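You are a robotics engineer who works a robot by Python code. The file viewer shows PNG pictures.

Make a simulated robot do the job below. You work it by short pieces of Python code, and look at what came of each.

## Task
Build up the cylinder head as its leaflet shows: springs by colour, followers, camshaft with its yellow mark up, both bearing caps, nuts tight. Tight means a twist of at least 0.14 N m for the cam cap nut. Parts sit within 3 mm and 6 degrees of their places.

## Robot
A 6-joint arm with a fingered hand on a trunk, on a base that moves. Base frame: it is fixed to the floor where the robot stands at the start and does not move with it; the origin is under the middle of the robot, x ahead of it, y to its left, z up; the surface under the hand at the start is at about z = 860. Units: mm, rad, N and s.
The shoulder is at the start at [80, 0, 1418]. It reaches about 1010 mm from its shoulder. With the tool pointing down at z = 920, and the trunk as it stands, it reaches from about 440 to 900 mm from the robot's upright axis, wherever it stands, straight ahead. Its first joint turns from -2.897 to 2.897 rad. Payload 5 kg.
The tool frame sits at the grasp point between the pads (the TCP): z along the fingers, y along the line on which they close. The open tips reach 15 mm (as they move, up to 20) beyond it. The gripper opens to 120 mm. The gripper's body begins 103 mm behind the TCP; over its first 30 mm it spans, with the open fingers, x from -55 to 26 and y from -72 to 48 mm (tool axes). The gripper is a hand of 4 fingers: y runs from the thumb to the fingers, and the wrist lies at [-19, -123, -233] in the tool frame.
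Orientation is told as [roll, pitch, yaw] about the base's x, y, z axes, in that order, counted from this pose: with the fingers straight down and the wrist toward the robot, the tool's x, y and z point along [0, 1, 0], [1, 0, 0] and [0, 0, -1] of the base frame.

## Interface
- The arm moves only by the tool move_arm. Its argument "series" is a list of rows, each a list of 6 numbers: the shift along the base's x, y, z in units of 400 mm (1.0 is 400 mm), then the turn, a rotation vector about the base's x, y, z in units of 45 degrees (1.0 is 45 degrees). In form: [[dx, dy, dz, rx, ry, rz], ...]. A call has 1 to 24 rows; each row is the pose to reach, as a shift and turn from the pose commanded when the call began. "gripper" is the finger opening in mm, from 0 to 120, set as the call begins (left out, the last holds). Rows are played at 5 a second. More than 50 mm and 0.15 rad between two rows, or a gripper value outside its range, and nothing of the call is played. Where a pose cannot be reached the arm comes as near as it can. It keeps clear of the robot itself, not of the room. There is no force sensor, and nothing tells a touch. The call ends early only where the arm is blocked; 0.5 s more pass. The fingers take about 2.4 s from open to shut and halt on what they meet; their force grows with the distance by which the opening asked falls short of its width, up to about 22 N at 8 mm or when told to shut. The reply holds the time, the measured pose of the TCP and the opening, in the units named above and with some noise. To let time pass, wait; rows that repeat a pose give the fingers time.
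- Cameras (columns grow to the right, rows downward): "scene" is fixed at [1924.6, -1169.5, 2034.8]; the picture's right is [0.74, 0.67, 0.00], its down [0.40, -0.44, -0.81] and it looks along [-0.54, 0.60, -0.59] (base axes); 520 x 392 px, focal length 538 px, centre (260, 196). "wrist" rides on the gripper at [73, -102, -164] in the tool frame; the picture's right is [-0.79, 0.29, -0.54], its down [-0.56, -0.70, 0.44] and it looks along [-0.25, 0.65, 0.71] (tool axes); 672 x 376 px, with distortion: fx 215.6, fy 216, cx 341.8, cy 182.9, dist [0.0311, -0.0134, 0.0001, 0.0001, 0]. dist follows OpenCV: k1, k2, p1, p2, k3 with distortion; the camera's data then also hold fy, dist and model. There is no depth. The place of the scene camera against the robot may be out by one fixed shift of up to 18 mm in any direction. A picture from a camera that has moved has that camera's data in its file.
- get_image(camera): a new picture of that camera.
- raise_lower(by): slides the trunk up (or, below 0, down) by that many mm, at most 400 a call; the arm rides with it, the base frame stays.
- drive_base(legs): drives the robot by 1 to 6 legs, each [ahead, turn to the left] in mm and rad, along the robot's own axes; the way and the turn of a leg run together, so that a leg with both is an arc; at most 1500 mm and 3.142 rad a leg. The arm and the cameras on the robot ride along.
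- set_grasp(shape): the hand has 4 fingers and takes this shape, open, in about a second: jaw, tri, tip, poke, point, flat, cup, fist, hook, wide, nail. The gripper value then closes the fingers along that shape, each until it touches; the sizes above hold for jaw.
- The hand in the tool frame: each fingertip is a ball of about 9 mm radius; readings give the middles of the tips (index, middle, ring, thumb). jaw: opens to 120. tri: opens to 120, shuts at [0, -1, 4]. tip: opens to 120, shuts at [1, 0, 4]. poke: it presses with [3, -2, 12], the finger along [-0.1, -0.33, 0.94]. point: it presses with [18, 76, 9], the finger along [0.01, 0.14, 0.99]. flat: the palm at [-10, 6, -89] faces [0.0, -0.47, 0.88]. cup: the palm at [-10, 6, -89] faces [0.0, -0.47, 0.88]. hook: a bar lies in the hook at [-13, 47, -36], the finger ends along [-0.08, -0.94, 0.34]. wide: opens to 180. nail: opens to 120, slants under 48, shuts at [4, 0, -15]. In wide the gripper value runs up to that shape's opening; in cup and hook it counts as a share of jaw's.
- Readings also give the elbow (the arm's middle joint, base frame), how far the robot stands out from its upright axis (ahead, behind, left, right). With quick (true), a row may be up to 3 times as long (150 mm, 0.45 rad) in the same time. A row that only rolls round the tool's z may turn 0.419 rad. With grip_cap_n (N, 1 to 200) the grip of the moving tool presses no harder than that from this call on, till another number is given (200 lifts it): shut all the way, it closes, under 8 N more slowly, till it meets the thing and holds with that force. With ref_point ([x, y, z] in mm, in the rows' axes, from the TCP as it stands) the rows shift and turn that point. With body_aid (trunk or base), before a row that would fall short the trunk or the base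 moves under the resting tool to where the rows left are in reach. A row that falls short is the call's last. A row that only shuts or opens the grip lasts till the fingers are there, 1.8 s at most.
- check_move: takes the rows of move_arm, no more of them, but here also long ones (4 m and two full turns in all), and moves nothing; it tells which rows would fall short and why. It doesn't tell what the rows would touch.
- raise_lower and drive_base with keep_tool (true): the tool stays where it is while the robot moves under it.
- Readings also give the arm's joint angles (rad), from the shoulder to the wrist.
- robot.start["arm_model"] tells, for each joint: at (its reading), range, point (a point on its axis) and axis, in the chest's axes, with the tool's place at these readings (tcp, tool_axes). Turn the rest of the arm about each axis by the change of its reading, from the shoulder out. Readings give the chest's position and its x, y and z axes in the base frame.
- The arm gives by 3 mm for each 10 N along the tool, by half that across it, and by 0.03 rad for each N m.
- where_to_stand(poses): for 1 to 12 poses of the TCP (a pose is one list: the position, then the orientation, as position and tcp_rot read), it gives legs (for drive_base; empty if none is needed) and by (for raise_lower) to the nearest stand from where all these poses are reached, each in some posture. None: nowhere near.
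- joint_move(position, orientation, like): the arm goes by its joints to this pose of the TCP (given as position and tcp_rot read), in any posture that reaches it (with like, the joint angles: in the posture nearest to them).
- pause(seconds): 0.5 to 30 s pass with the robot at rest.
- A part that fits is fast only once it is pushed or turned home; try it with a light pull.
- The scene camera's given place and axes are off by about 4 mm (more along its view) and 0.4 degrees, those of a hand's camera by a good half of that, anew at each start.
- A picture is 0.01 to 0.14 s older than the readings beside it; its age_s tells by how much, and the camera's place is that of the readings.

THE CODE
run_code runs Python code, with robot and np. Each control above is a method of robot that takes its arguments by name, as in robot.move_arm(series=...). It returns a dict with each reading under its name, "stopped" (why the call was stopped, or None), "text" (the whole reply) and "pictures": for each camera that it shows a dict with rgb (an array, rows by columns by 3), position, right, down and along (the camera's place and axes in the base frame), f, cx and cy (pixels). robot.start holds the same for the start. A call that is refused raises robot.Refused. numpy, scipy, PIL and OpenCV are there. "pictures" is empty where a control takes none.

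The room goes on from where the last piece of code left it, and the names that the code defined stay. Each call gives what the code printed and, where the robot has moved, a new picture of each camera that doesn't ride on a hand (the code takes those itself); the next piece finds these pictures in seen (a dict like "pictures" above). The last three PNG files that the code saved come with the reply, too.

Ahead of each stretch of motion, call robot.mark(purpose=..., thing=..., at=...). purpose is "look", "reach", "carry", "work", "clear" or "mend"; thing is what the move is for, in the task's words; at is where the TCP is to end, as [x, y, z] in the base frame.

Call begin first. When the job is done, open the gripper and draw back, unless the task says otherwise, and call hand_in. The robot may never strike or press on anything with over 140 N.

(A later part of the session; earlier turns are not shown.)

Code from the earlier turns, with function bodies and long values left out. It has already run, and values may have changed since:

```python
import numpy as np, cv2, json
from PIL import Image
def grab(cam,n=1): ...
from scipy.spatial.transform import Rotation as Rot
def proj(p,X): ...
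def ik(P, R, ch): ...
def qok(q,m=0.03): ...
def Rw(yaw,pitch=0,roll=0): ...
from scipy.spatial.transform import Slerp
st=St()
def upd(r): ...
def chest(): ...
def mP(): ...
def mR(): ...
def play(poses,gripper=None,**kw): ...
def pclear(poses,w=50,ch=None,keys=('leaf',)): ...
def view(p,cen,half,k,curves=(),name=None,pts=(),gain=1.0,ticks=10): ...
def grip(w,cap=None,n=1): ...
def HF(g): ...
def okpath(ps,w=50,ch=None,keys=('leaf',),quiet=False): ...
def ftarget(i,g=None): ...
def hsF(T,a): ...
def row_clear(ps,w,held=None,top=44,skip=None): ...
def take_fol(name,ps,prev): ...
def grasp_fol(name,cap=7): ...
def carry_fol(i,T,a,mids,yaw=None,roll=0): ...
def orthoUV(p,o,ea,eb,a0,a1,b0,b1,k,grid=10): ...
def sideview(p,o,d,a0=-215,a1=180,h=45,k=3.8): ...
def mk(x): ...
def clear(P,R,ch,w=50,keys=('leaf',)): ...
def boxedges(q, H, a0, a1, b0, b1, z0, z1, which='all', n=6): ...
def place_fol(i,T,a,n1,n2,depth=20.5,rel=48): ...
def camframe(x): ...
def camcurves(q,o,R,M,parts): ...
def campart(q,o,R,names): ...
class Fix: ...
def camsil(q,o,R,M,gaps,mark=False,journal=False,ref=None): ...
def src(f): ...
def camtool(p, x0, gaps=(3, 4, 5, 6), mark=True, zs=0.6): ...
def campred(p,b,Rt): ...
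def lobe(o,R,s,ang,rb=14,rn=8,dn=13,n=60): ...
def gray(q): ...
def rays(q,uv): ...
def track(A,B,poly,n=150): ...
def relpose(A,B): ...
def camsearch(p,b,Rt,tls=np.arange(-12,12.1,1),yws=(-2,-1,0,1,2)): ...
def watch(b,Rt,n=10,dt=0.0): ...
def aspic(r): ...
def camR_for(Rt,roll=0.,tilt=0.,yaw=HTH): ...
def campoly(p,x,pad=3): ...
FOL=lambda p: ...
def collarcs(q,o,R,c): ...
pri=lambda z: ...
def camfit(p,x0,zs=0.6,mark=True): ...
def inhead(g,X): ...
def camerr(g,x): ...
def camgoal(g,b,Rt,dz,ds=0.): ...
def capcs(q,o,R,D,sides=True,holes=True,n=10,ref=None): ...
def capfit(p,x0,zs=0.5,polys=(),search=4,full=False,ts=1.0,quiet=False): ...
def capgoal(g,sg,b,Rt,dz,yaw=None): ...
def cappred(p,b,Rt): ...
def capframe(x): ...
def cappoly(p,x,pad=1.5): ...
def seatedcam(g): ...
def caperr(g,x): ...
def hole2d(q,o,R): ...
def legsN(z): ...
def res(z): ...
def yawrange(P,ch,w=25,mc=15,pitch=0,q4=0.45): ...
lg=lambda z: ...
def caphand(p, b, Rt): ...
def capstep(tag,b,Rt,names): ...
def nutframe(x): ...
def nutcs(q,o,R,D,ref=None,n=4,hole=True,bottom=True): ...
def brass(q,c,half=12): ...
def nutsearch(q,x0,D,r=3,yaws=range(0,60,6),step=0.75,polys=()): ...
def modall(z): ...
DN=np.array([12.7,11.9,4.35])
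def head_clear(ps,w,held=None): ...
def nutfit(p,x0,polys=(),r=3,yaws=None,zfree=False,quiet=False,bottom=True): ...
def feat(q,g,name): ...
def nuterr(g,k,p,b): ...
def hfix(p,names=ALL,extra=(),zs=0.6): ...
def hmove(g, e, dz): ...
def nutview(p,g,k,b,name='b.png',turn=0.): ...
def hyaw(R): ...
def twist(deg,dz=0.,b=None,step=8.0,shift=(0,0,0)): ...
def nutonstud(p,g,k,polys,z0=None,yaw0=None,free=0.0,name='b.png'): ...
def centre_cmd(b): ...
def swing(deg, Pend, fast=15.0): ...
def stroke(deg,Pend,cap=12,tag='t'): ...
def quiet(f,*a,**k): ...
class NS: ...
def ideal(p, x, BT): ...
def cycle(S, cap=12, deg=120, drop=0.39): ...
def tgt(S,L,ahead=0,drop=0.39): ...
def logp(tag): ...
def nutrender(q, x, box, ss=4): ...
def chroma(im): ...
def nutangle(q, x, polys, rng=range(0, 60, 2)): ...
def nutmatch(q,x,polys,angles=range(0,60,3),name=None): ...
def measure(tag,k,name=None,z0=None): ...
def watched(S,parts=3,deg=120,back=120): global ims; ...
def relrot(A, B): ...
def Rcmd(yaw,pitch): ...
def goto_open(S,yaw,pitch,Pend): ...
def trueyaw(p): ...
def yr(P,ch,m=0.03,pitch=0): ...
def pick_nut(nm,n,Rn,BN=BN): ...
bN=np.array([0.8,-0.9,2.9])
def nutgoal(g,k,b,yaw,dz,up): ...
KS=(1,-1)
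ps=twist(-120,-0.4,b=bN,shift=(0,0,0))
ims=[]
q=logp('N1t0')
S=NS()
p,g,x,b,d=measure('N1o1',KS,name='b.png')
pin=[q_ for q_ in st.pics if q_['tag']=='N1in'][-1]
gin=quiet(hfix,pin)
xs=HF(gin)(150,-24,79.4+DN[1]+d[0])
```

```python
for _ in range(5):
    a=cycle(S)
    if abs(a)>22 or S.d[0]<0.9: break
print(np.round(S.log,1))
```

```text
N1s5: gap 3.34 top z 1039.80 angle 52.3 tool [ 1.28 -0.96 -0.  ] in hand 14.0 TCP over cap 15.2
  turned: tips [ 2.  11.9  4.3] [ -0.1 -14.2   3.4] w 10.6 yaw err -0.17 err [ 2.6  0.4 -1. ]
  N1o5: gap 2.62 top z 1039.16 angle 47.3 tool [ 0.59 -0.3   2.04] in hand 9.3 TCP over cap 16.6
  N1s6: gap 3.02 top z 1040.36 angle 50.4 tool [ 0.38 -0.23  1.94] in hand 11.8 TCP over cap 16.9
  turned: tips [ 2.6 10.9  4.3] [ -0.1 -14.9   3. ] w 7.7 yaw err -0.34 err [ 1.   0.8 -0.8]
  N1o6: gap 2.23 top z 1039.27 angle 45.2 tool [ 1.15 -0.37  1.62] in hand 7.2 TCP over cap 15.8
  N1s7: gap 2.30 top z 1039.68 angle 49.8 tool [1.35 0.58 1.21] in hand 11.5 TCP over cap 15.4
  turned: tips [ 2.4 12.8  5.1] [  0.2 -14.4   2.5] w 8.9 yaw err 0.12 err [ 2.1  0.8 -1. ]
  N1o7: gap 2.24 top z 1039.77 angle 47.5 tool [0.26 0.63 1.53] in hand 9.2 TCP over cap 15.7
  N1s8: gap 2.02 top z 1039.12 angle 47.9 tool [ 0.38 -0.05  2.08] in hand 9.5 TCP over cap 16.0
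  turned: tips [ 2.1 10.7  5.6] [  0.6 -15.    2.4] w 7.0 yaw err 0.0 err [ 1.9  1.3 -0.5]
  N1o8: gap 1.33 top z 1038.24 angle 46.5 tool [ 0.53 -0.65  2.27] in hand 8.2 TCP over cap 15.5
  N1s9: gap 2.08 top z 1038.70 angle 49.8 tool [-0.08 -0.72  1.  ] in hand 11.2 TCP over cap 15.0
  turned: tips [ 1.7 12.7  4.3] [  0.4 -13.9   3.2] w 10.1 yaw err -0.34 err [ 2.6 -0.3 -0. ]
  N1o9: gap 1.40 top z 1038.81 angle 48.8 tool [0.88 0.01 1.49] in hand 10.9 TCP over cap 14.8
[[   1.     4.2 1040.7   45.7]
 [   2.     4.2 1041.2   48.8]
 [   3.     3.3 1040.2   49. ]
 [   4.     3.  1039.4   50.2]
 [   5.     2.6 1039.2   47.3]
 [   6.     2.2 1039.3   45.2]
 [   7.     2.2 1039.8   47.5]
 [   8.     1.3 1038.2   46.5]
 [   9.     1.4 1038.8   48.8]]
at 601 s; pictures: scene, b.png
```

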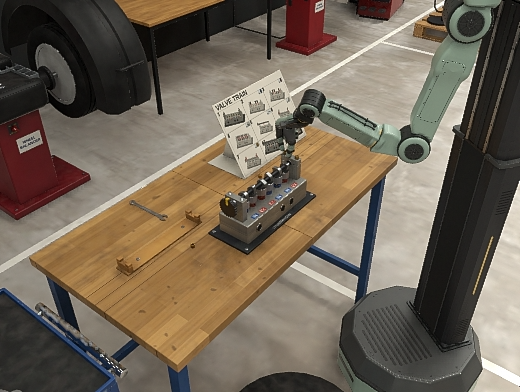

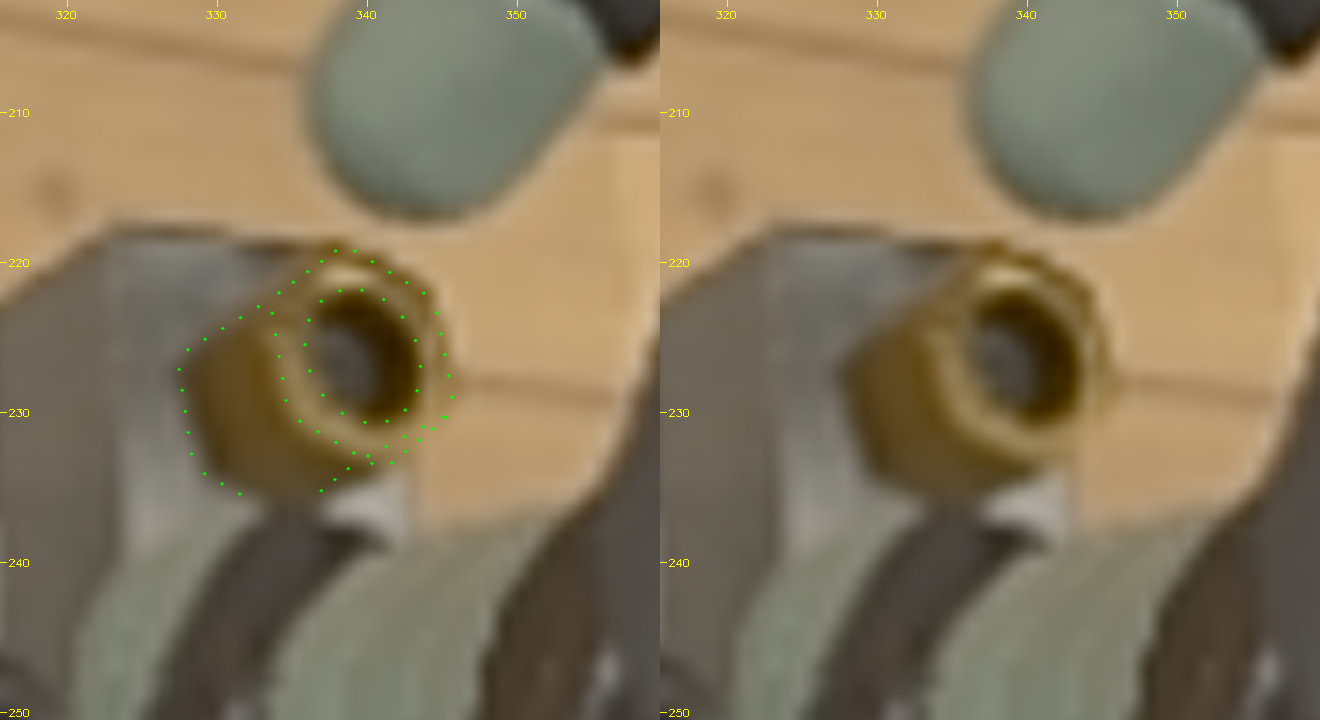

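```python
for q in st.pics:
    if q['tag'].startswith('N2') and q['id']>0:
        t=np.array(q['tips']); 
        if abs(t[0,1]-t[3,1])<36 or 'o' in q['tag']:
            print(q['id'],q['tag'],'cyaw',round(hyaw(q['cR']),1),'lag',round((hyaw(q['R'])-hyaw(q['cR'])+180)%360-180,2),t[0],t[3],'dx',round(t[0,0]-t[3,0],1),'dy',round(t[0,1]-t[3,1],1),'cz',round(q['cP'][2],1),'err',(q['P']-q['cP']).round(1))
```

```text
118 N2hover cyaw 233.9 lag 0.11 [ 0.9 21.7  4.3] [  0.2 -22.6   4.4] dx 0.7 dy 44.3 cz 905.9 err [2.5 1.2 1.6]
120 N2held cyaw 233.9 lag -0.11 [ 2.2 14.4  4.5] [ -0.7 -12.9   2.5] dx 2.9 dy 27.3 cz 871.0 err [ 1.4 -0.1  3.7]
121 N2up cyaw 233.9 lag -0.05 [ 2.2 14.4  4.5] [ -0.7 -12.9   2.5] dx 2.9 dy 27.3 cz 899.0 err [1.5 2.3 3.4]
122 N2over cyaw 272.0 lag -0.17 [ 2.2 14.4  4.5] [ -0.7 -12.9   2.5] dx 2.9 dy 27.3 cz 1055.2 err [2.7 2.  2.4]
123 N2low cyaw 272.0 lag -0.17 [ 2.2 14.4  4.5] [ -0.7 -12.9   2.5] dx 2.9 dy 27.3 cz 1048.1 err [1.7 1.1 2.5]
124 N2in cyaw 272.0 lag -0.17 [ 1.8 12.7  5.3] [ -0.7 -12.9   2.5] dx 2.5 dy 25.6 cz 1043.3 err [0.8 2.  2.2]
125 N2in2 cyaw 272.0 lag -0.17 [ 2.  13.   3.5] [  0.6 -13.8   3.4] dx 1.4 dy 26.8 cz 1040.3 err [1.7 1.8 3.2]
126 N2t1 cyaw 152.0 lag -0.16 [ 2.2 13.6  5.3] [  0.  -12.8   2.9] dx 2.2 dy 26.4 cz 1040.1 err [2.3 2.3 3.5]
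127 N2o1 cyaw 152.0 lag -0.16 [ 1.  21.8  5.4] [  0.1 -21.8   3.6] dx 0.9 dy 43.6 cz 1040.1 err [0.5 0.5 2.6]
129 N2t2 cyaw 152.0 lag -0.21 [ 1.7 11.5  6.4] [  0.  -14.8   3.4] dx 1.7 dy 26.3 cz 1039.9 err [1.3 1.9 2.9]
130 N2o2 cyaw 152.0 lag -0.04 [ 0.6 22.2  5.3] [  0.  -23.1   2.7] dx 0.6 dy 45.3 cz 1039.9 err [2.5 0.8 1.7]
132 N2t3 cyaw 152.0 lag -0.44 [ 2.  11.9  4.8] [  0.2 -15.6   3.7] dx 1.8 dy 27.5 cz 1040.0 err [ 1.  -1.2  2. ]
133 N2o3 cyaw 152.0 lag -0.1 [ 1.  21.7  5.2] [ -0.6 -23.    4. ] dx 1.6 dy 44.7 cz 1040.0 err [2.2 0.8 1.2]
135 N2t4 cyaw 152.0 lag -0.33 [ 1.6 12.5  4.1] [ -0.3 -14.5   3.7] dx 1.9 dy 27.0 cz 1040.4 err [1.7 2.  1.3]
136 N2o4 cyaw 152.0 lag -0.27 [ 0.3 21.6  5.1] [  0.1 -21.8   3.9] dx 0.2 dy 43.4 cz 1040.4 err [1.7 2.2 1.1]
138 N2t5 cyaw 152.0 lag -0.04 [ 1.6 12.6  3.7] [ -2.3 -13.7   2.7] dx 3.9 dy 26.3 cz 1039.5 err [ 2.1 -0.2  3.3]
139 N2o5 cyaw 152.0 lag -0.16 [ 0.9 22.4  4.4] [ -1.4 -22.5   3.8] dx 2.3 dy 44.9 cz 1039.5 err [2.3 0.4 2.5]
141 N2t6 cyaw 152.0 lag -0.21 [ 1.5 12.5  4.1] [ -0.4 -14.1   3.6] dx 1.9 dy 26.6 cz 1039.1 err [2.7 0.5 2.7]
142 N2o6 cyaw 152.0 lag -0.16 [ 0.9 22.6  4. ] [ -0.2 -23.2   3.9] dx 1.1 dy 45.8 cz 1039.1 err [2.4 0.8 2.7]
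144 N2t7 cyaw 152.0 lag -0.39 [ 1.4 13.   5.4] [ -1.  -13.3   2.4] dx 2.4 dy 26.3 cz 1038.5 err [3.1 0.6 3.1]
145 N2o7 cyaw 152.0 lag -0.04 [ 1.2 22.9  5. ] [ -0.1 -22.4   4.3] dx 1.3 dy 45.3 cz 1038.5 err [ 1.1 -1.1  2.2]
147 N2t8 cyaw 152.0 lag -0.1 [ 3.1 12.8  4.8] [  0.  -14.6   4. ] dx 3.1 dy 27.4 cz 1038.0 err [0.9 1.2 3.9]
148 N2o8 cyaw 152.0 lag 0.13 [ 2.2 20.6  5.3] [  0.3 -22.7   4.1] dx 1.9 dy 43.3 cz 1038.0 err [ 1.4 -0.5  1.2]
150 N2t9 cyaw 152.0 lag -0.16 [ 5.  11.   5.1] [  1.7 -15.1   2.9] dx 3.3 dy 26.1 cz 1037.8 err [2.9 2.2 3. ]
151 N2o9 cyaw 152.0 lag 0.07 [ 1.  22.   5.4] [ -0.4 -23.5   3.4] dx 1.4 dy 45.5 cz 1037.8 err [ 1.2 -1.   3.6]
153 N2t10 cyaw 152.0 lag -0.1 [ 2.  11.3  4.8] [ -0.5 -14.1   3.6] dx 2.5 dy 25.4 cz 1037.8 err [1.3 1.3 2.1]
154 N2o10 cyaw 152.0 lag 0.01 [ 0.6 26.2  4.8] [ -0.2 -22.8   4.2] dx 0.8 dy 49.0 cz 1037.8 err [1.9 0.3 2.2]
156 N2t11 cyaw 152.0 lag -0.62 [ 6.4 11.8  4. ] [  1.5 -13.7   2.8] dx 4.9 dy 25.5 cz 1037.8 err [3.3 1.5 1.9]
157 N2o11 cyaw 152.0 lag -0.27 [ 2.1 21.7  5.5] [  0.  -22.    4.2] dx 2.1 dy 43.7 cz 1037.8 err [2.9 0.5 2.6]
159 N2c12 cyaw 272.0 lag -0.34 [ 1.9 12.2  4.9] [ -0.7 -13.7   3.2] dx 2.6 dy 25.9 cz 1037.8 err [0.5 0.9 2.6]
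160 N2t12_0 cyaw 232.0 lag -0.05 [ 1.9 12.2  4.9] [ -0.7 -13.7   3.2] dx 2.6 dy 25.9 cz 1037.8 err [0.9 1.  2.8]
161 N2t12_1 cyaw 192.0 lag -0.27 [ 1.9 12.2  4.9] [  3.3 -13.7   2.6] dx -1.4 dy 25.9 cz 1037.8 err [ 0.3 -0.3  3.1]
162 N2t12_2 cyaw 152.0 lag -0.1 [ 2.9 11.7  5.5] [  1.4 -14.    1.7] dx 1.5 dy 25.7 cz 1037.8 err [ 0.9 -0.   2.8]
163 N2o12 cyaw 152.0 lag -0.1 [ 0.6 21.6  5.2] [  0.6 -24.3   3.1] dx 0.0 dy 45.9 cz 1037.8 err [0.8 0.3 2.8]
165 N2c13 cyaw 272.0 lag -0.23 [ 2.6 13.   4.1] [ -2.3 -12.1   2.5] dx 4.9 dy 25.1 cz 1036.8 err [2.2 1.5 1.9]
166 N2t13_0 cyaw 232.0 lag -0.05 [ 3.7 12.3  4.4] [ -2.8 -12.9   2.9] dx 6.5 dy 25.2 cz 1036.8 err [2.7 0.6 1.5]
167 N2t13_1 cyaw 192.0 lag -0.1 [ 2.1 11.2  4.6] [10.2  2.7 -1.1] dx -8.1 dy 8.5 cz 1036.8 err [ 0.1 -4.5  4.6]
168 N2t13_2 cyaw 152.0 lag -0.39 [2.7 9.4 3.7] [ 9.7  4.4 -0.4] dx -7.0 dy 5.0 cz 1036.8 err [-2.5 -0.7  4.1]
169 N2o13 cyaw 152.0 lag -0.33 [ 0.9 21.   5.5] [ -0.5 -23.    3.5] dx 1.4 dy 44.0 cz 1036.8 err [2.  1.  3.2]
171 N2c14 cyaw 259.0 lag -0.36 [ 2.  12.2  4.9] [  1.2 -14.    3.1] dx 0.8 dy 26.2 cz 1036.2 err [0.4 2.4 0.8]
172 N2t14_0 cyaw 246.0 lag -0.08 [ 2.  12.2  4.9] [ -1.9 -13.4   2.3] dx 3.9 dy 25.6 cz 1036.2 err [3.  0.3 1.5]
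173 N2t14_1 cyaw 233.0 lag 0.66 [ 2.9 12.   4.8] [ -4.2 -13.8   2.1] dx 7.1 dy 25.8 cz 1036.2 err [ 3.7 -1.1  2.3]
174 N2t14_2 cyaw 220.0 lag 0.03 [2.6 7.7 4.1] [11.3  2.2 -2.4] dx -8.7 dy 5.5 cz 1036.2 err [ 0.9 -3.4  2.5]
175 N2o14 cyaw 220.0 lag -0.26 [ 0.7 21.4  5.7] [  0.9 -23.4   2.9] dx -0.2 dy 44.8 cz 1036.2 err [3.  0.7 3.3]
at 601 s; pictures: none, as the robot has not moved
```

```python
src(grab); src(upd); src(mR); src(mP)
def avgread(n=20):
    Y=[];PP=[];Q=[];T=[]
    for _ in range(n):
        upd(robot.get_image(camera='wrist')); Y.append((hyaw(mR())-hyaw(st.R)+180)%360-180); PP.append(mP()-st.P); Q.append(st.last['joint angles']); T.append(st.last['fingertips'])
    return np.mean(Y),np.std(Y),np.mean(PP,0),np.std(PP,0),np.mean(Q,0),np.std(Q,0),np.mean(T,0)
np.set_printoptions(precision=4,suppress=True)
print(avgread(12)); print(st.last['text'])
np.set_printoptions(precision=2,suppress=True)
```

```text
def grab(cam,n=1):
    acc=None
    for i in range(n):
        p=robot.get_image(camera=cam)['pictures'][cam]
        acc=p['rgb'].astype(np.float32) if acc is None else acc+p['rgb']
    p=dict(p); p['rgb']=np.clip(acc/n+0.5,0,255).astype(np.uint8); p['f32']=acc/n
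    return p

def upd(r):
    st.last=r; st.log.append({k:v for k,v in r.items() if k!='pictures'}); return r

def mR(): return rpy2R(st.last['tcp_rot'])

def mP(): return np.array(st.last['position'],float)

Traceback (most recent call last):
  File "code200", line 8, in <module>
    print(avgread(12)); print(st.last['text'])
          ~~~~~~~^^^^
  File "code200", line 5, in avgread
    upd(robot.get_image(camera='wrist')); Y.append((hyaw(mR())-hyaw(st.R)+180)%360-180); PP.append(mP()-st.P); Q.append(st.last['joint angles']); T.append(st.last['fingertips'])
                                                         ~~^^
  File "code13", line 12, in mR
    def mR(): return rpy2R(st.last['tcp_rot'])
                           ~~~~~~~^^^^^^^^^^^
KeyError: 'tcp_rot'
at 601 s; pictures: none, as the robot has not moved
```

```python
np.set_printoptions(precision=2,suppress=True)
bad=st.last; print({k:(v if k!='pictures' else {kk:vv for kk,vv in v['wrist'].items() if kk!='rgb'}) for k,v in bad.items()})
st.log.pop(); st.last=dict(st.log[-1]); print(st.last)
for _ in range(4):
    w=robot.get_image(camera='wrist')['pictures']['wrist']; print(w['position'],w['right'],w['along'])
```

```text
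{'stopped': None, 'text': 'taken', 'taken': '', 'pictures': {'position': array([ 985.9,  -17.2, 1204.9]), 'right': array([0.03, 0.84, 0.54]), 'down': array([ 0.86,  0.26, -0.44]), 'along': array([-0.51,  0.48, -0.71]), 'f': 215.6, 'cx': 341.8, 'cy': 182.9, 'fy': 216.0, 'dist': array([ 0.03, -0.01,  0.  ,  0.  ,  0.  ]), 'model': 'radial', 'age_s': 0.042}}
{'stopped': None, 'text': "time: 600.6\nposition: [918.1, 87.6, 1040.3]\ntcp_rot: [0.0, -0.001, 2.756]\ngripper_width: 26.5\nshape: tip\nfingertips: [[0.6, 21.5, 4.7], [-11.5, -4.0, -60.9], [-32.8, -7.6, -66.7], [-0.5, -23.5, 3.0]]\njoint angles: [0.459, 0.094, 0.0, 1.937, -0.52, -1.618, 0.831]\nelbow: [1308.1, 239.1, 1156.5]\njoints allow a turn about the tool's z of: [0.698, -2.269]\ntrunk travel left (down, up): [-837.0, 3.0]\nrobot x, y, heading: [1415.5, 349.7, -2.107]\nstands out: [547.0, 296.0, 338.0, 350.0]\nchest position: [1410.9, 346.6, 1558.6]\nchest axes: [[-0.5045, -0.8634, 0.0], [0.8634, -0.5045, 0.0001], [-0.0001, 0.0, 1.0]]", 'time': 600.6, 'position': [918.1, 87.6, 1040.3], 'tcp_rot': [0.0, -0.001, 2.756], 'gripper_width': 26.5, 'shape': 'tip', 'fingertips': [[0.6, 21.5, 4.7], [-11.5, -4.0, -60.9], [-32.8, -7.6, -66.7], [-0.5, -23.5, 3.0]], 'joint angles': [0.459, 0.094, 0.0, 1.937, -0.52, -1.618, 0.831], 'elbow': [1308.1, 239.1, 1156.5], "joints allow a turn about the tool's z of": [0.698, -2.269], 'trunk travel left (down, up)': [-837.0, 3.0], 'robot x, y, heading': [1415.5, 349.7, -2.107], 'stands out': [547.0, 296.0, 338.0, 350.0], 'chest position': [1410.9, 346.6, 1558.6], 'chest axes': [[-0.5045, -0.8634, 0.0], [0.8634, -0.5045, 0.0001], [-0.0001, 0.0, 1.0]]}
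[ 985.9  -17.2 1204.9] [0.03 0.84 0.54] [-0.51  0.48 -0.71]
[ 985.9  -17.2 1204.9] [0.03 0.84 0.54] [-0.51  0.48 -0.71]
[ 985.9  -17.2 1204.9] [0.03 0.84 0.54] [-0.51  0.48 -0.71]
[ 985.9  -17.2 1204.9] [0.03 0.84 0.54] [-0.51  0.48 -0.71]
at 601 s; pictures: none, as the robot has not moved
```

```python
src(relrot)
a=cycle(S); print(a, st.P)
```

```text
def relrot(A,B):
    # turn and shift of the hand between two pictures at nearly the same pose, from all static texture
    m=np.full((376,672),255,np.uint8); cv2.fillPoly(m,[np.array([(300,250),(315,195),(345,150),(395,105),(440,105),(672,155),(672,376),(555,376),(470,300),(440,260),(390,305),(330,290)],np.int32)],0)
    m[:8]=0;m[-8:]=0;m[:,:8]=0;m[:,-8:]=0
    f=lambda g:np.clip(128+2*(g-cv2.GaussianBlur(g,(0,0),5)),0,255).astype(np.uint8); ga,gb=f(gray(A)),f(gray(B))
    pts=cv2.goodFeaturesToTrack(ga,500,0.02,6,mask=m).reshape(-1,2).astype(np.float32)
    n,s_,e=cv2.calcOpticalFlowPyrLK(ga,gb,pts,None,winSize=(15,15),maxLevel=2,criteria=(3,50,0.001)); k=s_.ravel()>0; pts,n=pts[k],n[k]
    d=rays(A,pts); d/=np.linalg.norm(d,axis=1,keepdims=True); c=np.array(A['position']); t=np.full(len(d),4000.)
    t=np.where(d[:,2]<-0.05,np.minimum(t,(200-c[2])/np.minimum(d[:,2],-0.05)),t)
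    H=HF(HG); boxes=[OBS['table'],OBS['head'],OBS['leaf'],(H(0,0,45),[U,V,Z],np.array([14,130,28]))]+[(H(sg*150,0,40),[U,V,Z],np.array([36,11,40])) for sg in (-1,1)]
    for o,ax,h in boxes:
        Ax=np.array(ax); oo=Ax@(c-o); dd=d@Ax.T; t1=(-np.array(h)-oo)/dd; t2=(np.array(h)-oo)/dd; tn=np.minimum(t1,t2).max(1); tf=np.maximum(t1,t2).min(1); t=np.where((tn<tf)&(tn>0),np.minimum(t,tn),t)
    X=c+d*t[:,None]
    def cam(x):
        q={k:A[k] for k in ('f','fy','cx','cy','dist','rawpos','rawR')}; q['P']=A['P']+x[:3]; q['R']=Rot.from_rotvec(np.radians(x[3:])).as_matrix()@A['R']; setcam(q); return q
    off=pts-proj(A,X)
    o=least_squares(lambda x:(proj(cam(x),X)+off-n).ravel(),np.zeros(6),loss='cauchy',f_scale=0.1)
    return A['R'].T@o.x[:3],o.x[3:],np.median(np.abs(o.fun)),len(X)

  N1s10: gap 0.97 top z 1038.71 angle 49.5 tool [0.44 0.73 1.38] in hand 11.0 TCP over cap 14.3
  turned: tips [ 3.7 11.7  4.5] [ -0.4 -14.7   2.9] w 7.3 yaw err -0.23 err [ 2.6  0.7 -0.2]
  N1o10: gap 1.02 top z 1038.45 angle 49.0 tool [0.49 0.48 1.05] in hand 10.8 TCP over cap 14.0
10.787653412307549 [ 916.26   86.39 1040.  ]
at 610 s; pictures: scene, b.png
```

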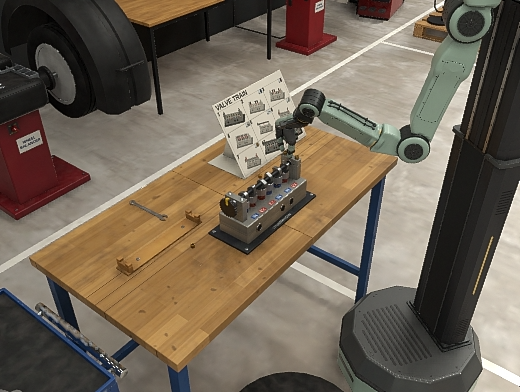

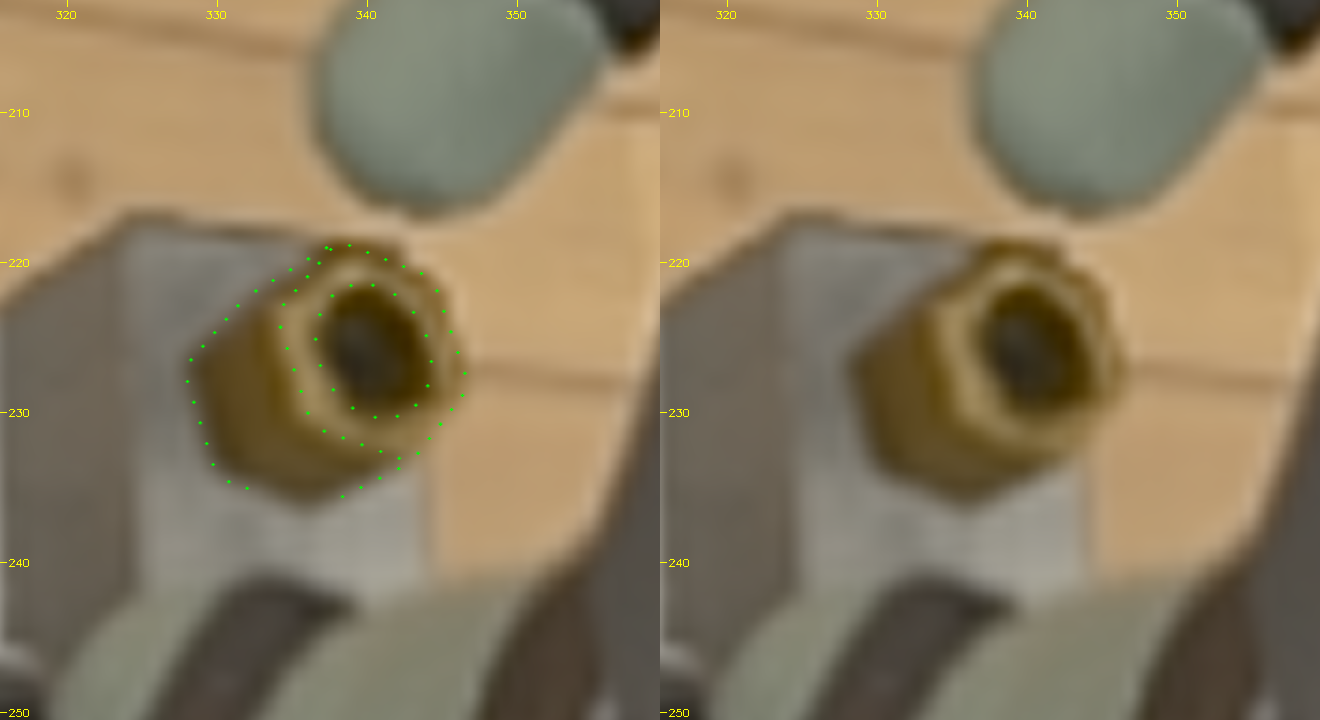

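```python
def lagcam(q):
    h,sd,g=quiet(trueyaw,q); return (hyaw(q['R'])-(h-4.0)-hyaw(q['cR'])+180)%360-180
for q in st.pics:
    if q['tag'][:3] in ('N1s','N1t','N1o') and q['tag'][3:].isdigit():
        print(q['tag'],round(hyaw(q['cR'])),'read',round((hyaw(q['R'])-hyaw(q['cR'])+180)%360-180,2),'cam',round(lagcam(q),2))
```

```text
N1t0 158 read -0.4 cam -0.32
N1o1 158 read -0.17 cam -0.19
N1s2 278 read 0.05 cam 0.16
N1t2 158 read -0.28 cam -0.28
N1o2 158 read -0.05 cam -0.03
N1s3 278 read 0.16 cam 0.25
N1t3 158 read -0.17 cam -0.14
N1o3 158 read -0.11 cam -0.04
N1s4 278 read -0.12 cam -0.1
N1t4 158 read -0.11 cam -0.14
N1o4 158 read -0.11 cam -0.14
N1s5 278 read 0.05 cam 0.07
N1t5 158 read -0.17 cam -0.11
N1o5 158 read -0.17 cam -0.15
N1s6 278 read 0.28 cam 0.26
N1t6 158 read -0.34 cam -0.35
N1o6 158 read -0.23 cam -0.27
N1s7 278 read 0.11 cam 0.16
N1t7 158 read 0.12 cam 0.06
N1o7 158 read 0.0 cam 0.07
N1s8 278 read 0.22 cam 0.23
N1t8 158 read 0.0 cam -0.04
N1o8 158 read 0.06 cam -0.0
N1s9 278 read 0.34 cam 0.26
N1t9 158 read -0.34 cam -0.34
N1o9 158 read -0.34 cam -0.24
N1s10 278 read 0.28 cam 0.28
N1t10 158 read -0.23 cam -0.12
N1o10 158 read -0.05 cam 0.01
at 610 s; pictures: none, as the robot has not moved
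```

```python
def state():
    t=np.array(st.last['fingertips']); return (hyaw(mR())-hyaw(st.R)+180)%360-180, t[0,0]-t[3,0], t[0,1]-t[3,1]
def feel(S,steps=(24,)*5,back=120,full=120,wopen=25,lagmax=0.3,dxmax=6.0):
    global ims
    S.i+=1; z=S.floor
    play(swing(back,np.r_[tgt(S,S.Ls)[:2],z])); p,g,x,b,d=measure(f'{S.nm}s{S.i}',S.k); S.Ls.append(np.r_[ideal(p,x,S.BT),S.turn]); S.ds=d
    grip(0,cap=200); Pe=np.r_[tgt(S,S.Le)[:2],z]; P0=st.P.copy(); ims=[]; logp(f'{S.nm}c{S.i}'); done=0
    for j,a in enumerate(steps):
        done+=a; play(twist(-a,0,b=np.zeros(3),shift=P0+(Pe-P0)*done/full-st.P)); logp(f'{S.nm}t{S.i}_{j}'); lag,dx,dy=state()
        if lag>=lagmax or dx>=dxmax or dy<20: print('  seat felt after',done,'lag',round(lag,2),'dx',round(dx,1),'dy',round(dy,1)); S.turn+=done; Image.fromarray(np.hstack(ims)).save('a.png'); return True
    grip(wopen); S.turn+=done
    p,g,x,b,d=measure(f'{S.nm}o{S.i}',S.k,name='b.png'); S.log.append((S.i,d[0],x[2],d[1]%60)); S.d=d
    if done==full: S.Le.append(np.r_[ideal(p,x,S.BT),S.turn])
    Image.fromarray(np.hstack(ims)).save('a.png'); return False
S.floor=1039.6
print(feel(S,steps=(40,40,40)))
```

```text
N1s11: gap 0.87 top z 1038.58 angle 47.4 tool [-0.07 -0.02  1.22] in hand 9.1 TCP over cap 14.0
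N1c11 tips [ 2.5 11.3  4. ] [  0.4 -14.    2.5] w 10.0 yaw 278.07 yaw err -0.18 err [ 2.8  0.1 -0.2]
N1t11_0 tips [ 2.5 11.3  4. ] [ -1.  -14.1   2.6] w 9.4 yaw 238.07 yaw err -0.17 err [ 2.2 -0.9 -0.2]
N1t11_1 tips [ 6.5 -9.2 -1.8] [-9.5 -7.3  0.8] w 0.1 yaw 197.8 yaw err -0.45 err [4.2 1.6 1.1]
  seat felt after 80 lag -0.45 dx 16.0 dy -1.9
True
at 618 s; pictures: scene, a.png
```

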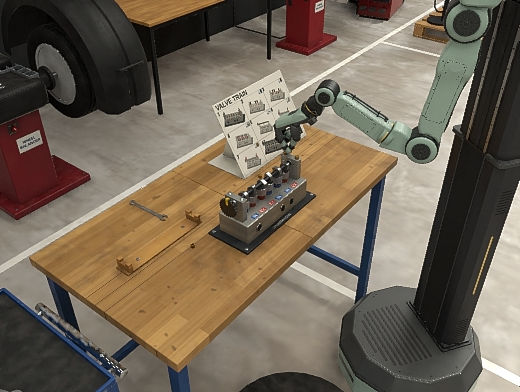

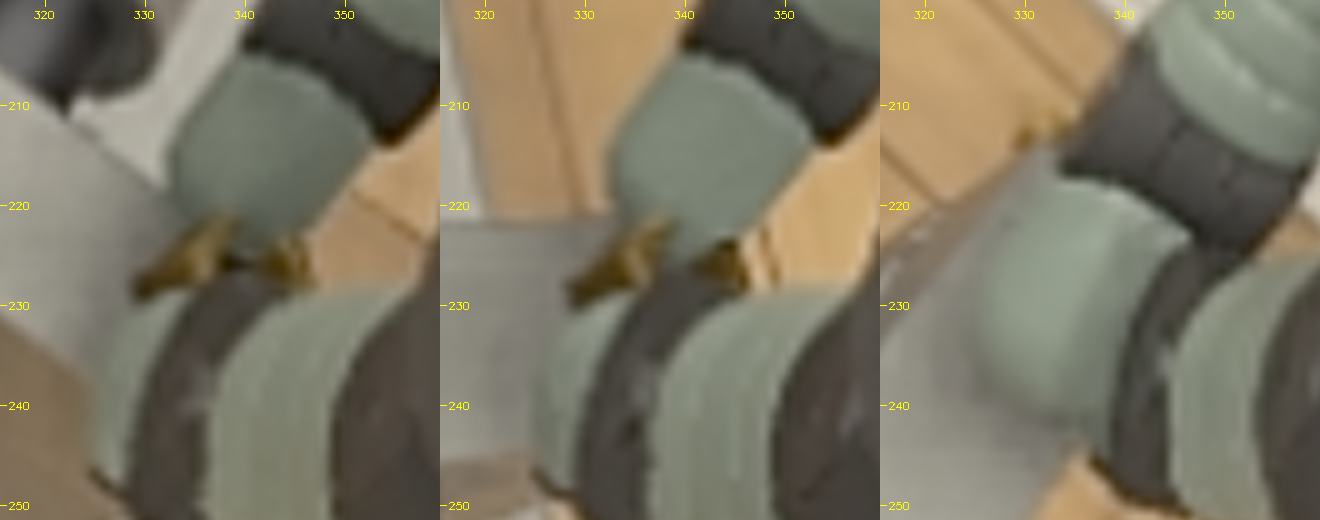

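```python
grip(25); p,g,x,b,d=measure('N1o11',S.k,name='b.png'); print(S.ds, d, hyaw(st.R))
```

```text
N1o11: gap 0.13 top z 1036.63 angle 46.8 tool [1.05 1.25 3.19] in hand 28.9 TCP over cap 15.2
[ 0.87 47.44] [ 0.13 46.83] 198.24719492598044
at 620 s; pictures: scene, b.png
```

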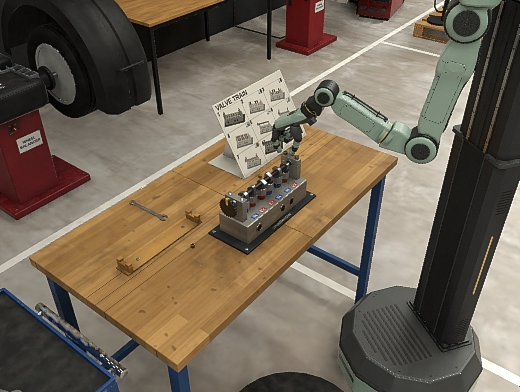

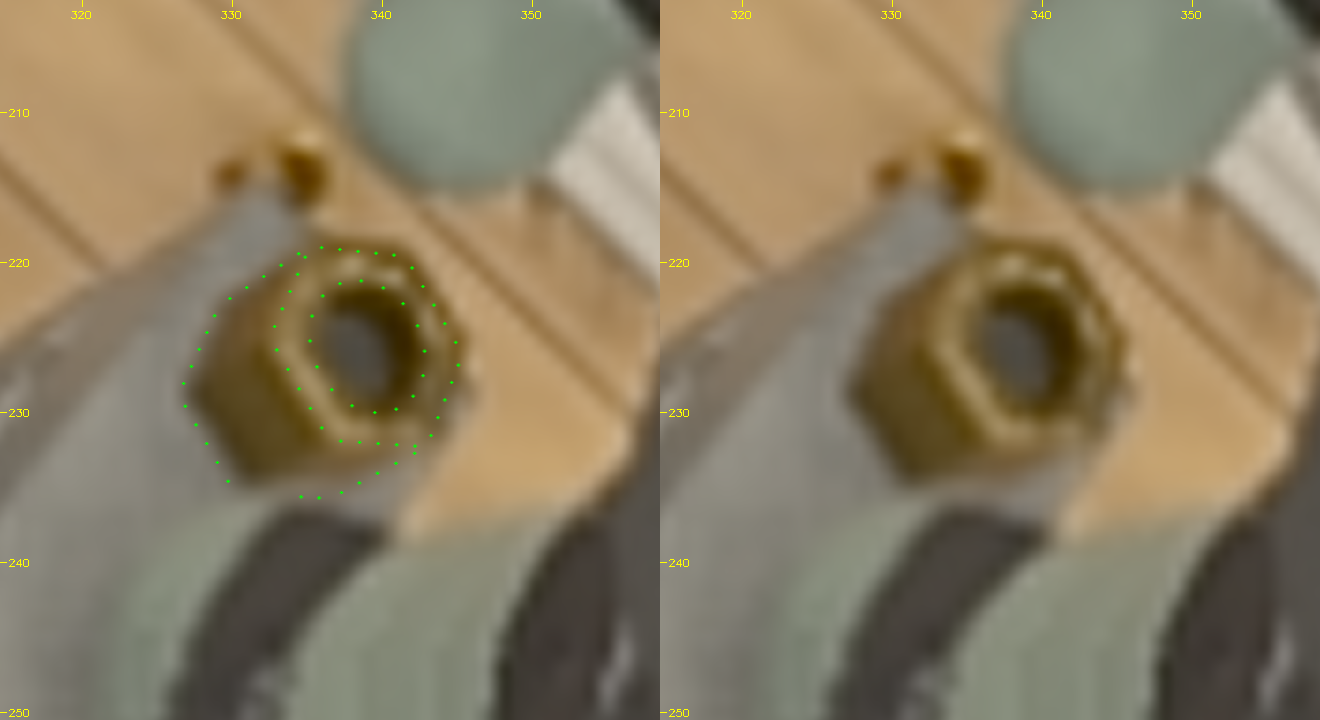

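```python
S.turn=1260
Pi=ideal(p,x,S.BT); print(Pi, tgt(S,S.Ls), tgt(S,S.Le))
Pend=np.r_[0.5*Pi[:2]+0.25*tgt(S,S.Ls)[:2]+0.25*tgt(S,S.Le)[:2],1037.9]
def goto_open2(yaw,pitch,Pend,w=25):
    y0=hyaw(st.R); deg=(yaw-y0+180)%360-180; Rf=Rw(yaw,pitch); P0=st.P.copy()
    n=max(3,int(np.ceil(abs(deg)/7.5))+1); wt=np.ones(n); wt[[0,-1]]=0.5; f=np.cumsum(wt)/wt.sum(); sl=Slerp([0,1],Rot.from_matrix([st.R,Rf]))
    ps=[(P0+(Pend-P0)*np.array([t,t,t**3 if Pend[2]<P0[2] else t**0.4]),sl(t).as_matrix()) for t in np.clip(f,0,1)]
    assert min(pclear(ps,w))>0 and all(qok(ik(a,b_,chest())) for a,b_ in ps); return play(ps)
robot.mark(purpose='work',thing='cam cap nut',at=[float(v) for v in Pend])
goto_open2(236,-3,Pend); p,g,x,b,d=measure('N1s12',S.k,name='b.png'); print(st.last['fingertips'])
```

```text
[ 915.18   85.47 1037.72] [ 916.29   86.35 1040.25] [ 916.14   86.4  1039.78]
  N1s12: gap 0.40 top z 1037.72 angle 43.5 tool [-0.26 -0.87  0.03] in hand -12.3 TCP over cap 12.4
[[1.1, 21.9, 4.6], [-10.0, -4.2, -55.5], [-32.7, -7.8, -66.0], [-1.0, -23.3, 4.2]]
at 622 s; pictures: scene, b.png
```

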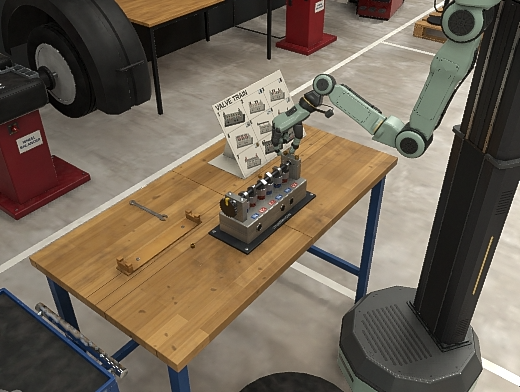

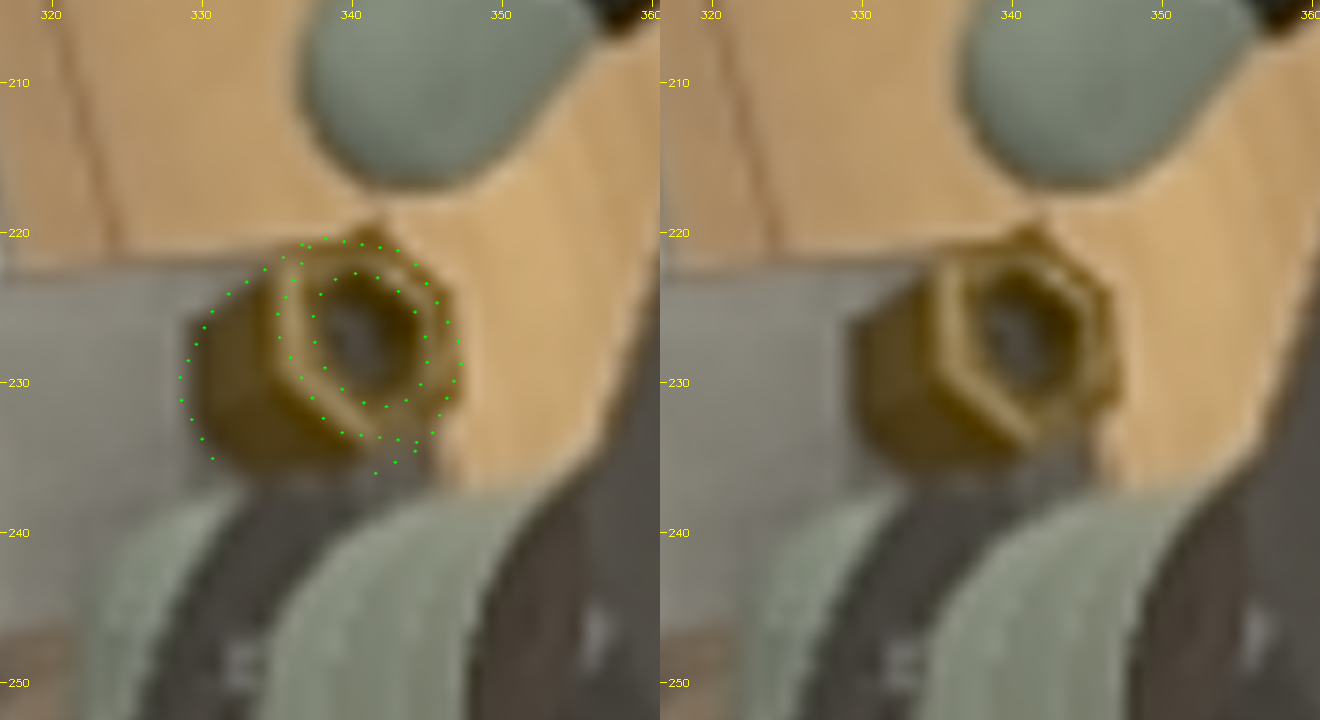

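```python
def pull(S,steps,lagmax=0.35,dxmax=6.5,shift=(0,0,0)):
    global ims
    for j,a in enumerate(steps):
        play(twist(-a,0,b=np.zeros(3),shift=shift)); S.turn+=a; q=logp(f'{S.nm}p{S.i}_{S.turn}'); lag,dx,dy=state()
        if lag>=lagmax or dx>=dxmax or dy<20: print('  stop: lag',round(lag,2),'dx',round(dx,1),'dy',round(dy,1)); break
    Image.fromarray(np.hstack(ims[-4:])).save('a.png'); return q
S.i=12; ims=[]; grip(0,cap=200); logp('N1c12'); q=pull(S,(14,12))
```

```text
N1c12 tips [ 5.3 10.6  5.4] [ -2.9 -14.3   3.4] w 6.2 yaw 235.84 yaw err -0.16 err [ 3.1 -0.2 -0.1]
N1p12_1274 tips [5.2 9.5 4.8] [ -5.3 -13.9   2.7] w 5.5 yaw 222.15 yaw err 0.15 err [ 1.6 -0.1  0.6]
  stop: lag 0.15 dx 10.5 dy 23.4
at 625 s; pictures: scene, a.png
```

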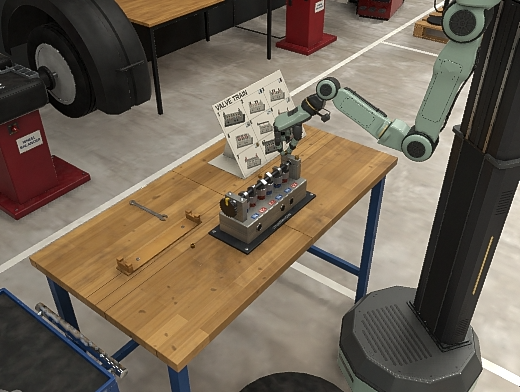

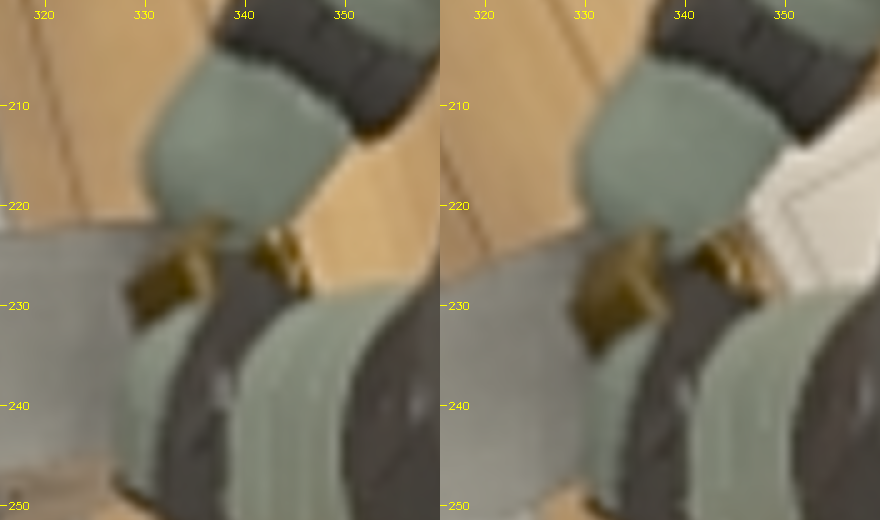

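```python
def ballpoly(q,c,r=9.3):
    C=q['P']+q['R']@np.array(c); v=C-np.array(q['position']); v/=np.linalg.norm(v); a=np.cross(v,[0,0,1.]); a/=np.linalg.norm(a); b_=np.cross(v,a)
    return proj(q,np.array([C+r*(np.cos(t)*a+np.sin(t)*b_) for t in np.linspace(0,6.28,24)]))
qs=[q_ for q_ in st.pics if q_['tag'] in('N1s12','N1c12','N1p12_1274')]
out=[]
for q_ in qs:
    gg=quiet(hfix,q_); X=HF(gg)(150,-24,79.4+DN[1]+0.2)
    cs=[np.concatenate([c[1] for c in nutcs(q_,*nutframe(np.r_[X,a]),DN)]) for a in (44.5,)]
    print(q_['tag'],'tool',(q_['R'].T@(X-q_['P'])).round(2),'overcap',round(q_['P'][2]-gg['hz']-79.4,2))
    out.append(np.vstack([view(q_,(338,228),(15,14),15,cs,None,gain=1.8),view(q_,(338,228),(15,14),15,[],None,gain=1.8)]))
Image.fromarray(np.hstack(out)).save('a.png')
```

```text
N1s12 tool [-0.26 -0.88  0.24] overcap 12.38
N1c12 tool [ 0.17 -0.6   0.79] overcap 12.92
N1p12_1274 tool [-0.41 -0.79  0.85] overcap 12.99
at 625 s; pictures: a.png
```

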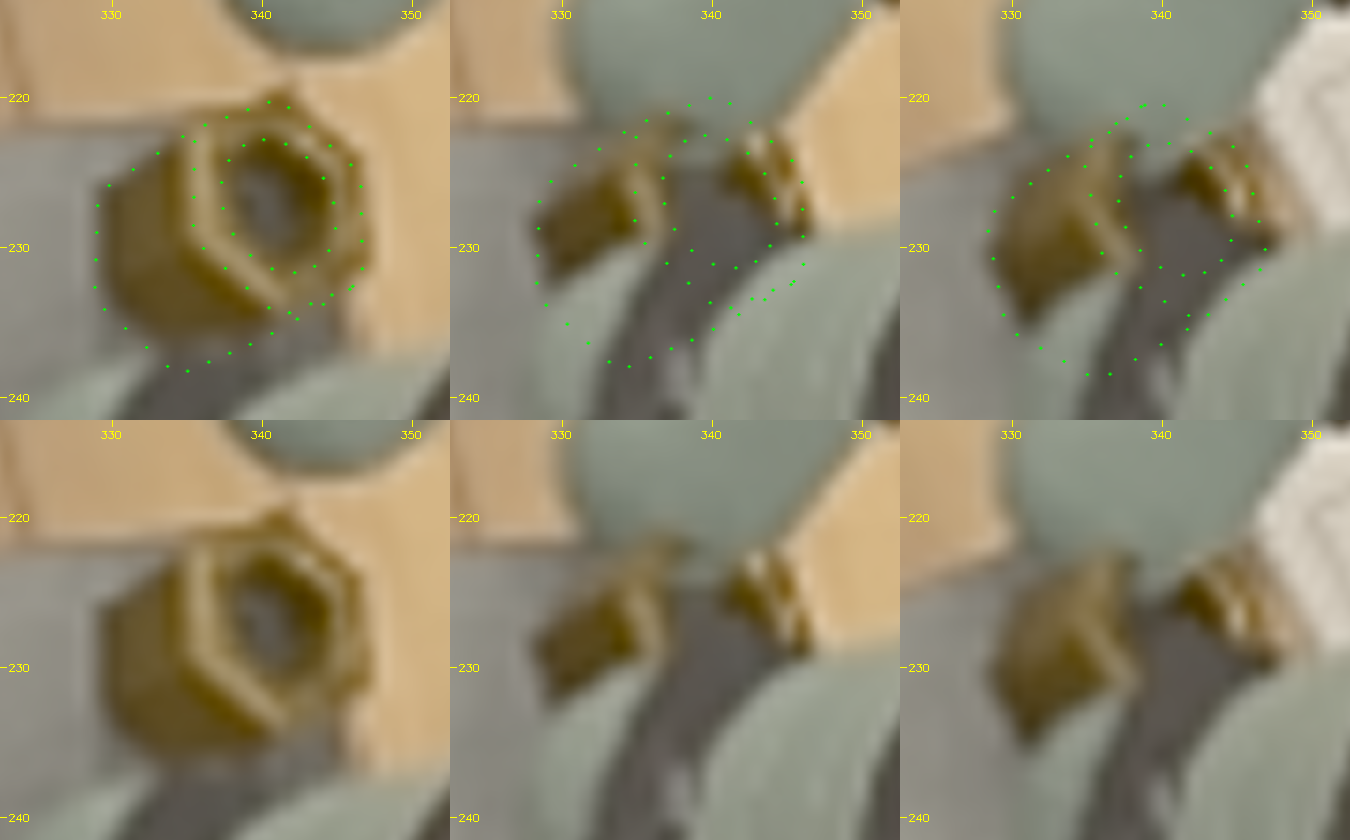

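```python
grip(25); print(state()); p,g,x,b,d=measure('N1o12',S.k,name='b.png')
```

```text
(np.float64(-0.2547159650676747), np.float64(0.30000000000000004), np.float64(45.1))
  N1o12: gap 0.21 top z 1037.33 angle 6.7 tool [ 0.67 -0.45  0.85] in hand 25.0 TCP over cap 13.0
at 627 s; pictures: scene, b.png
```

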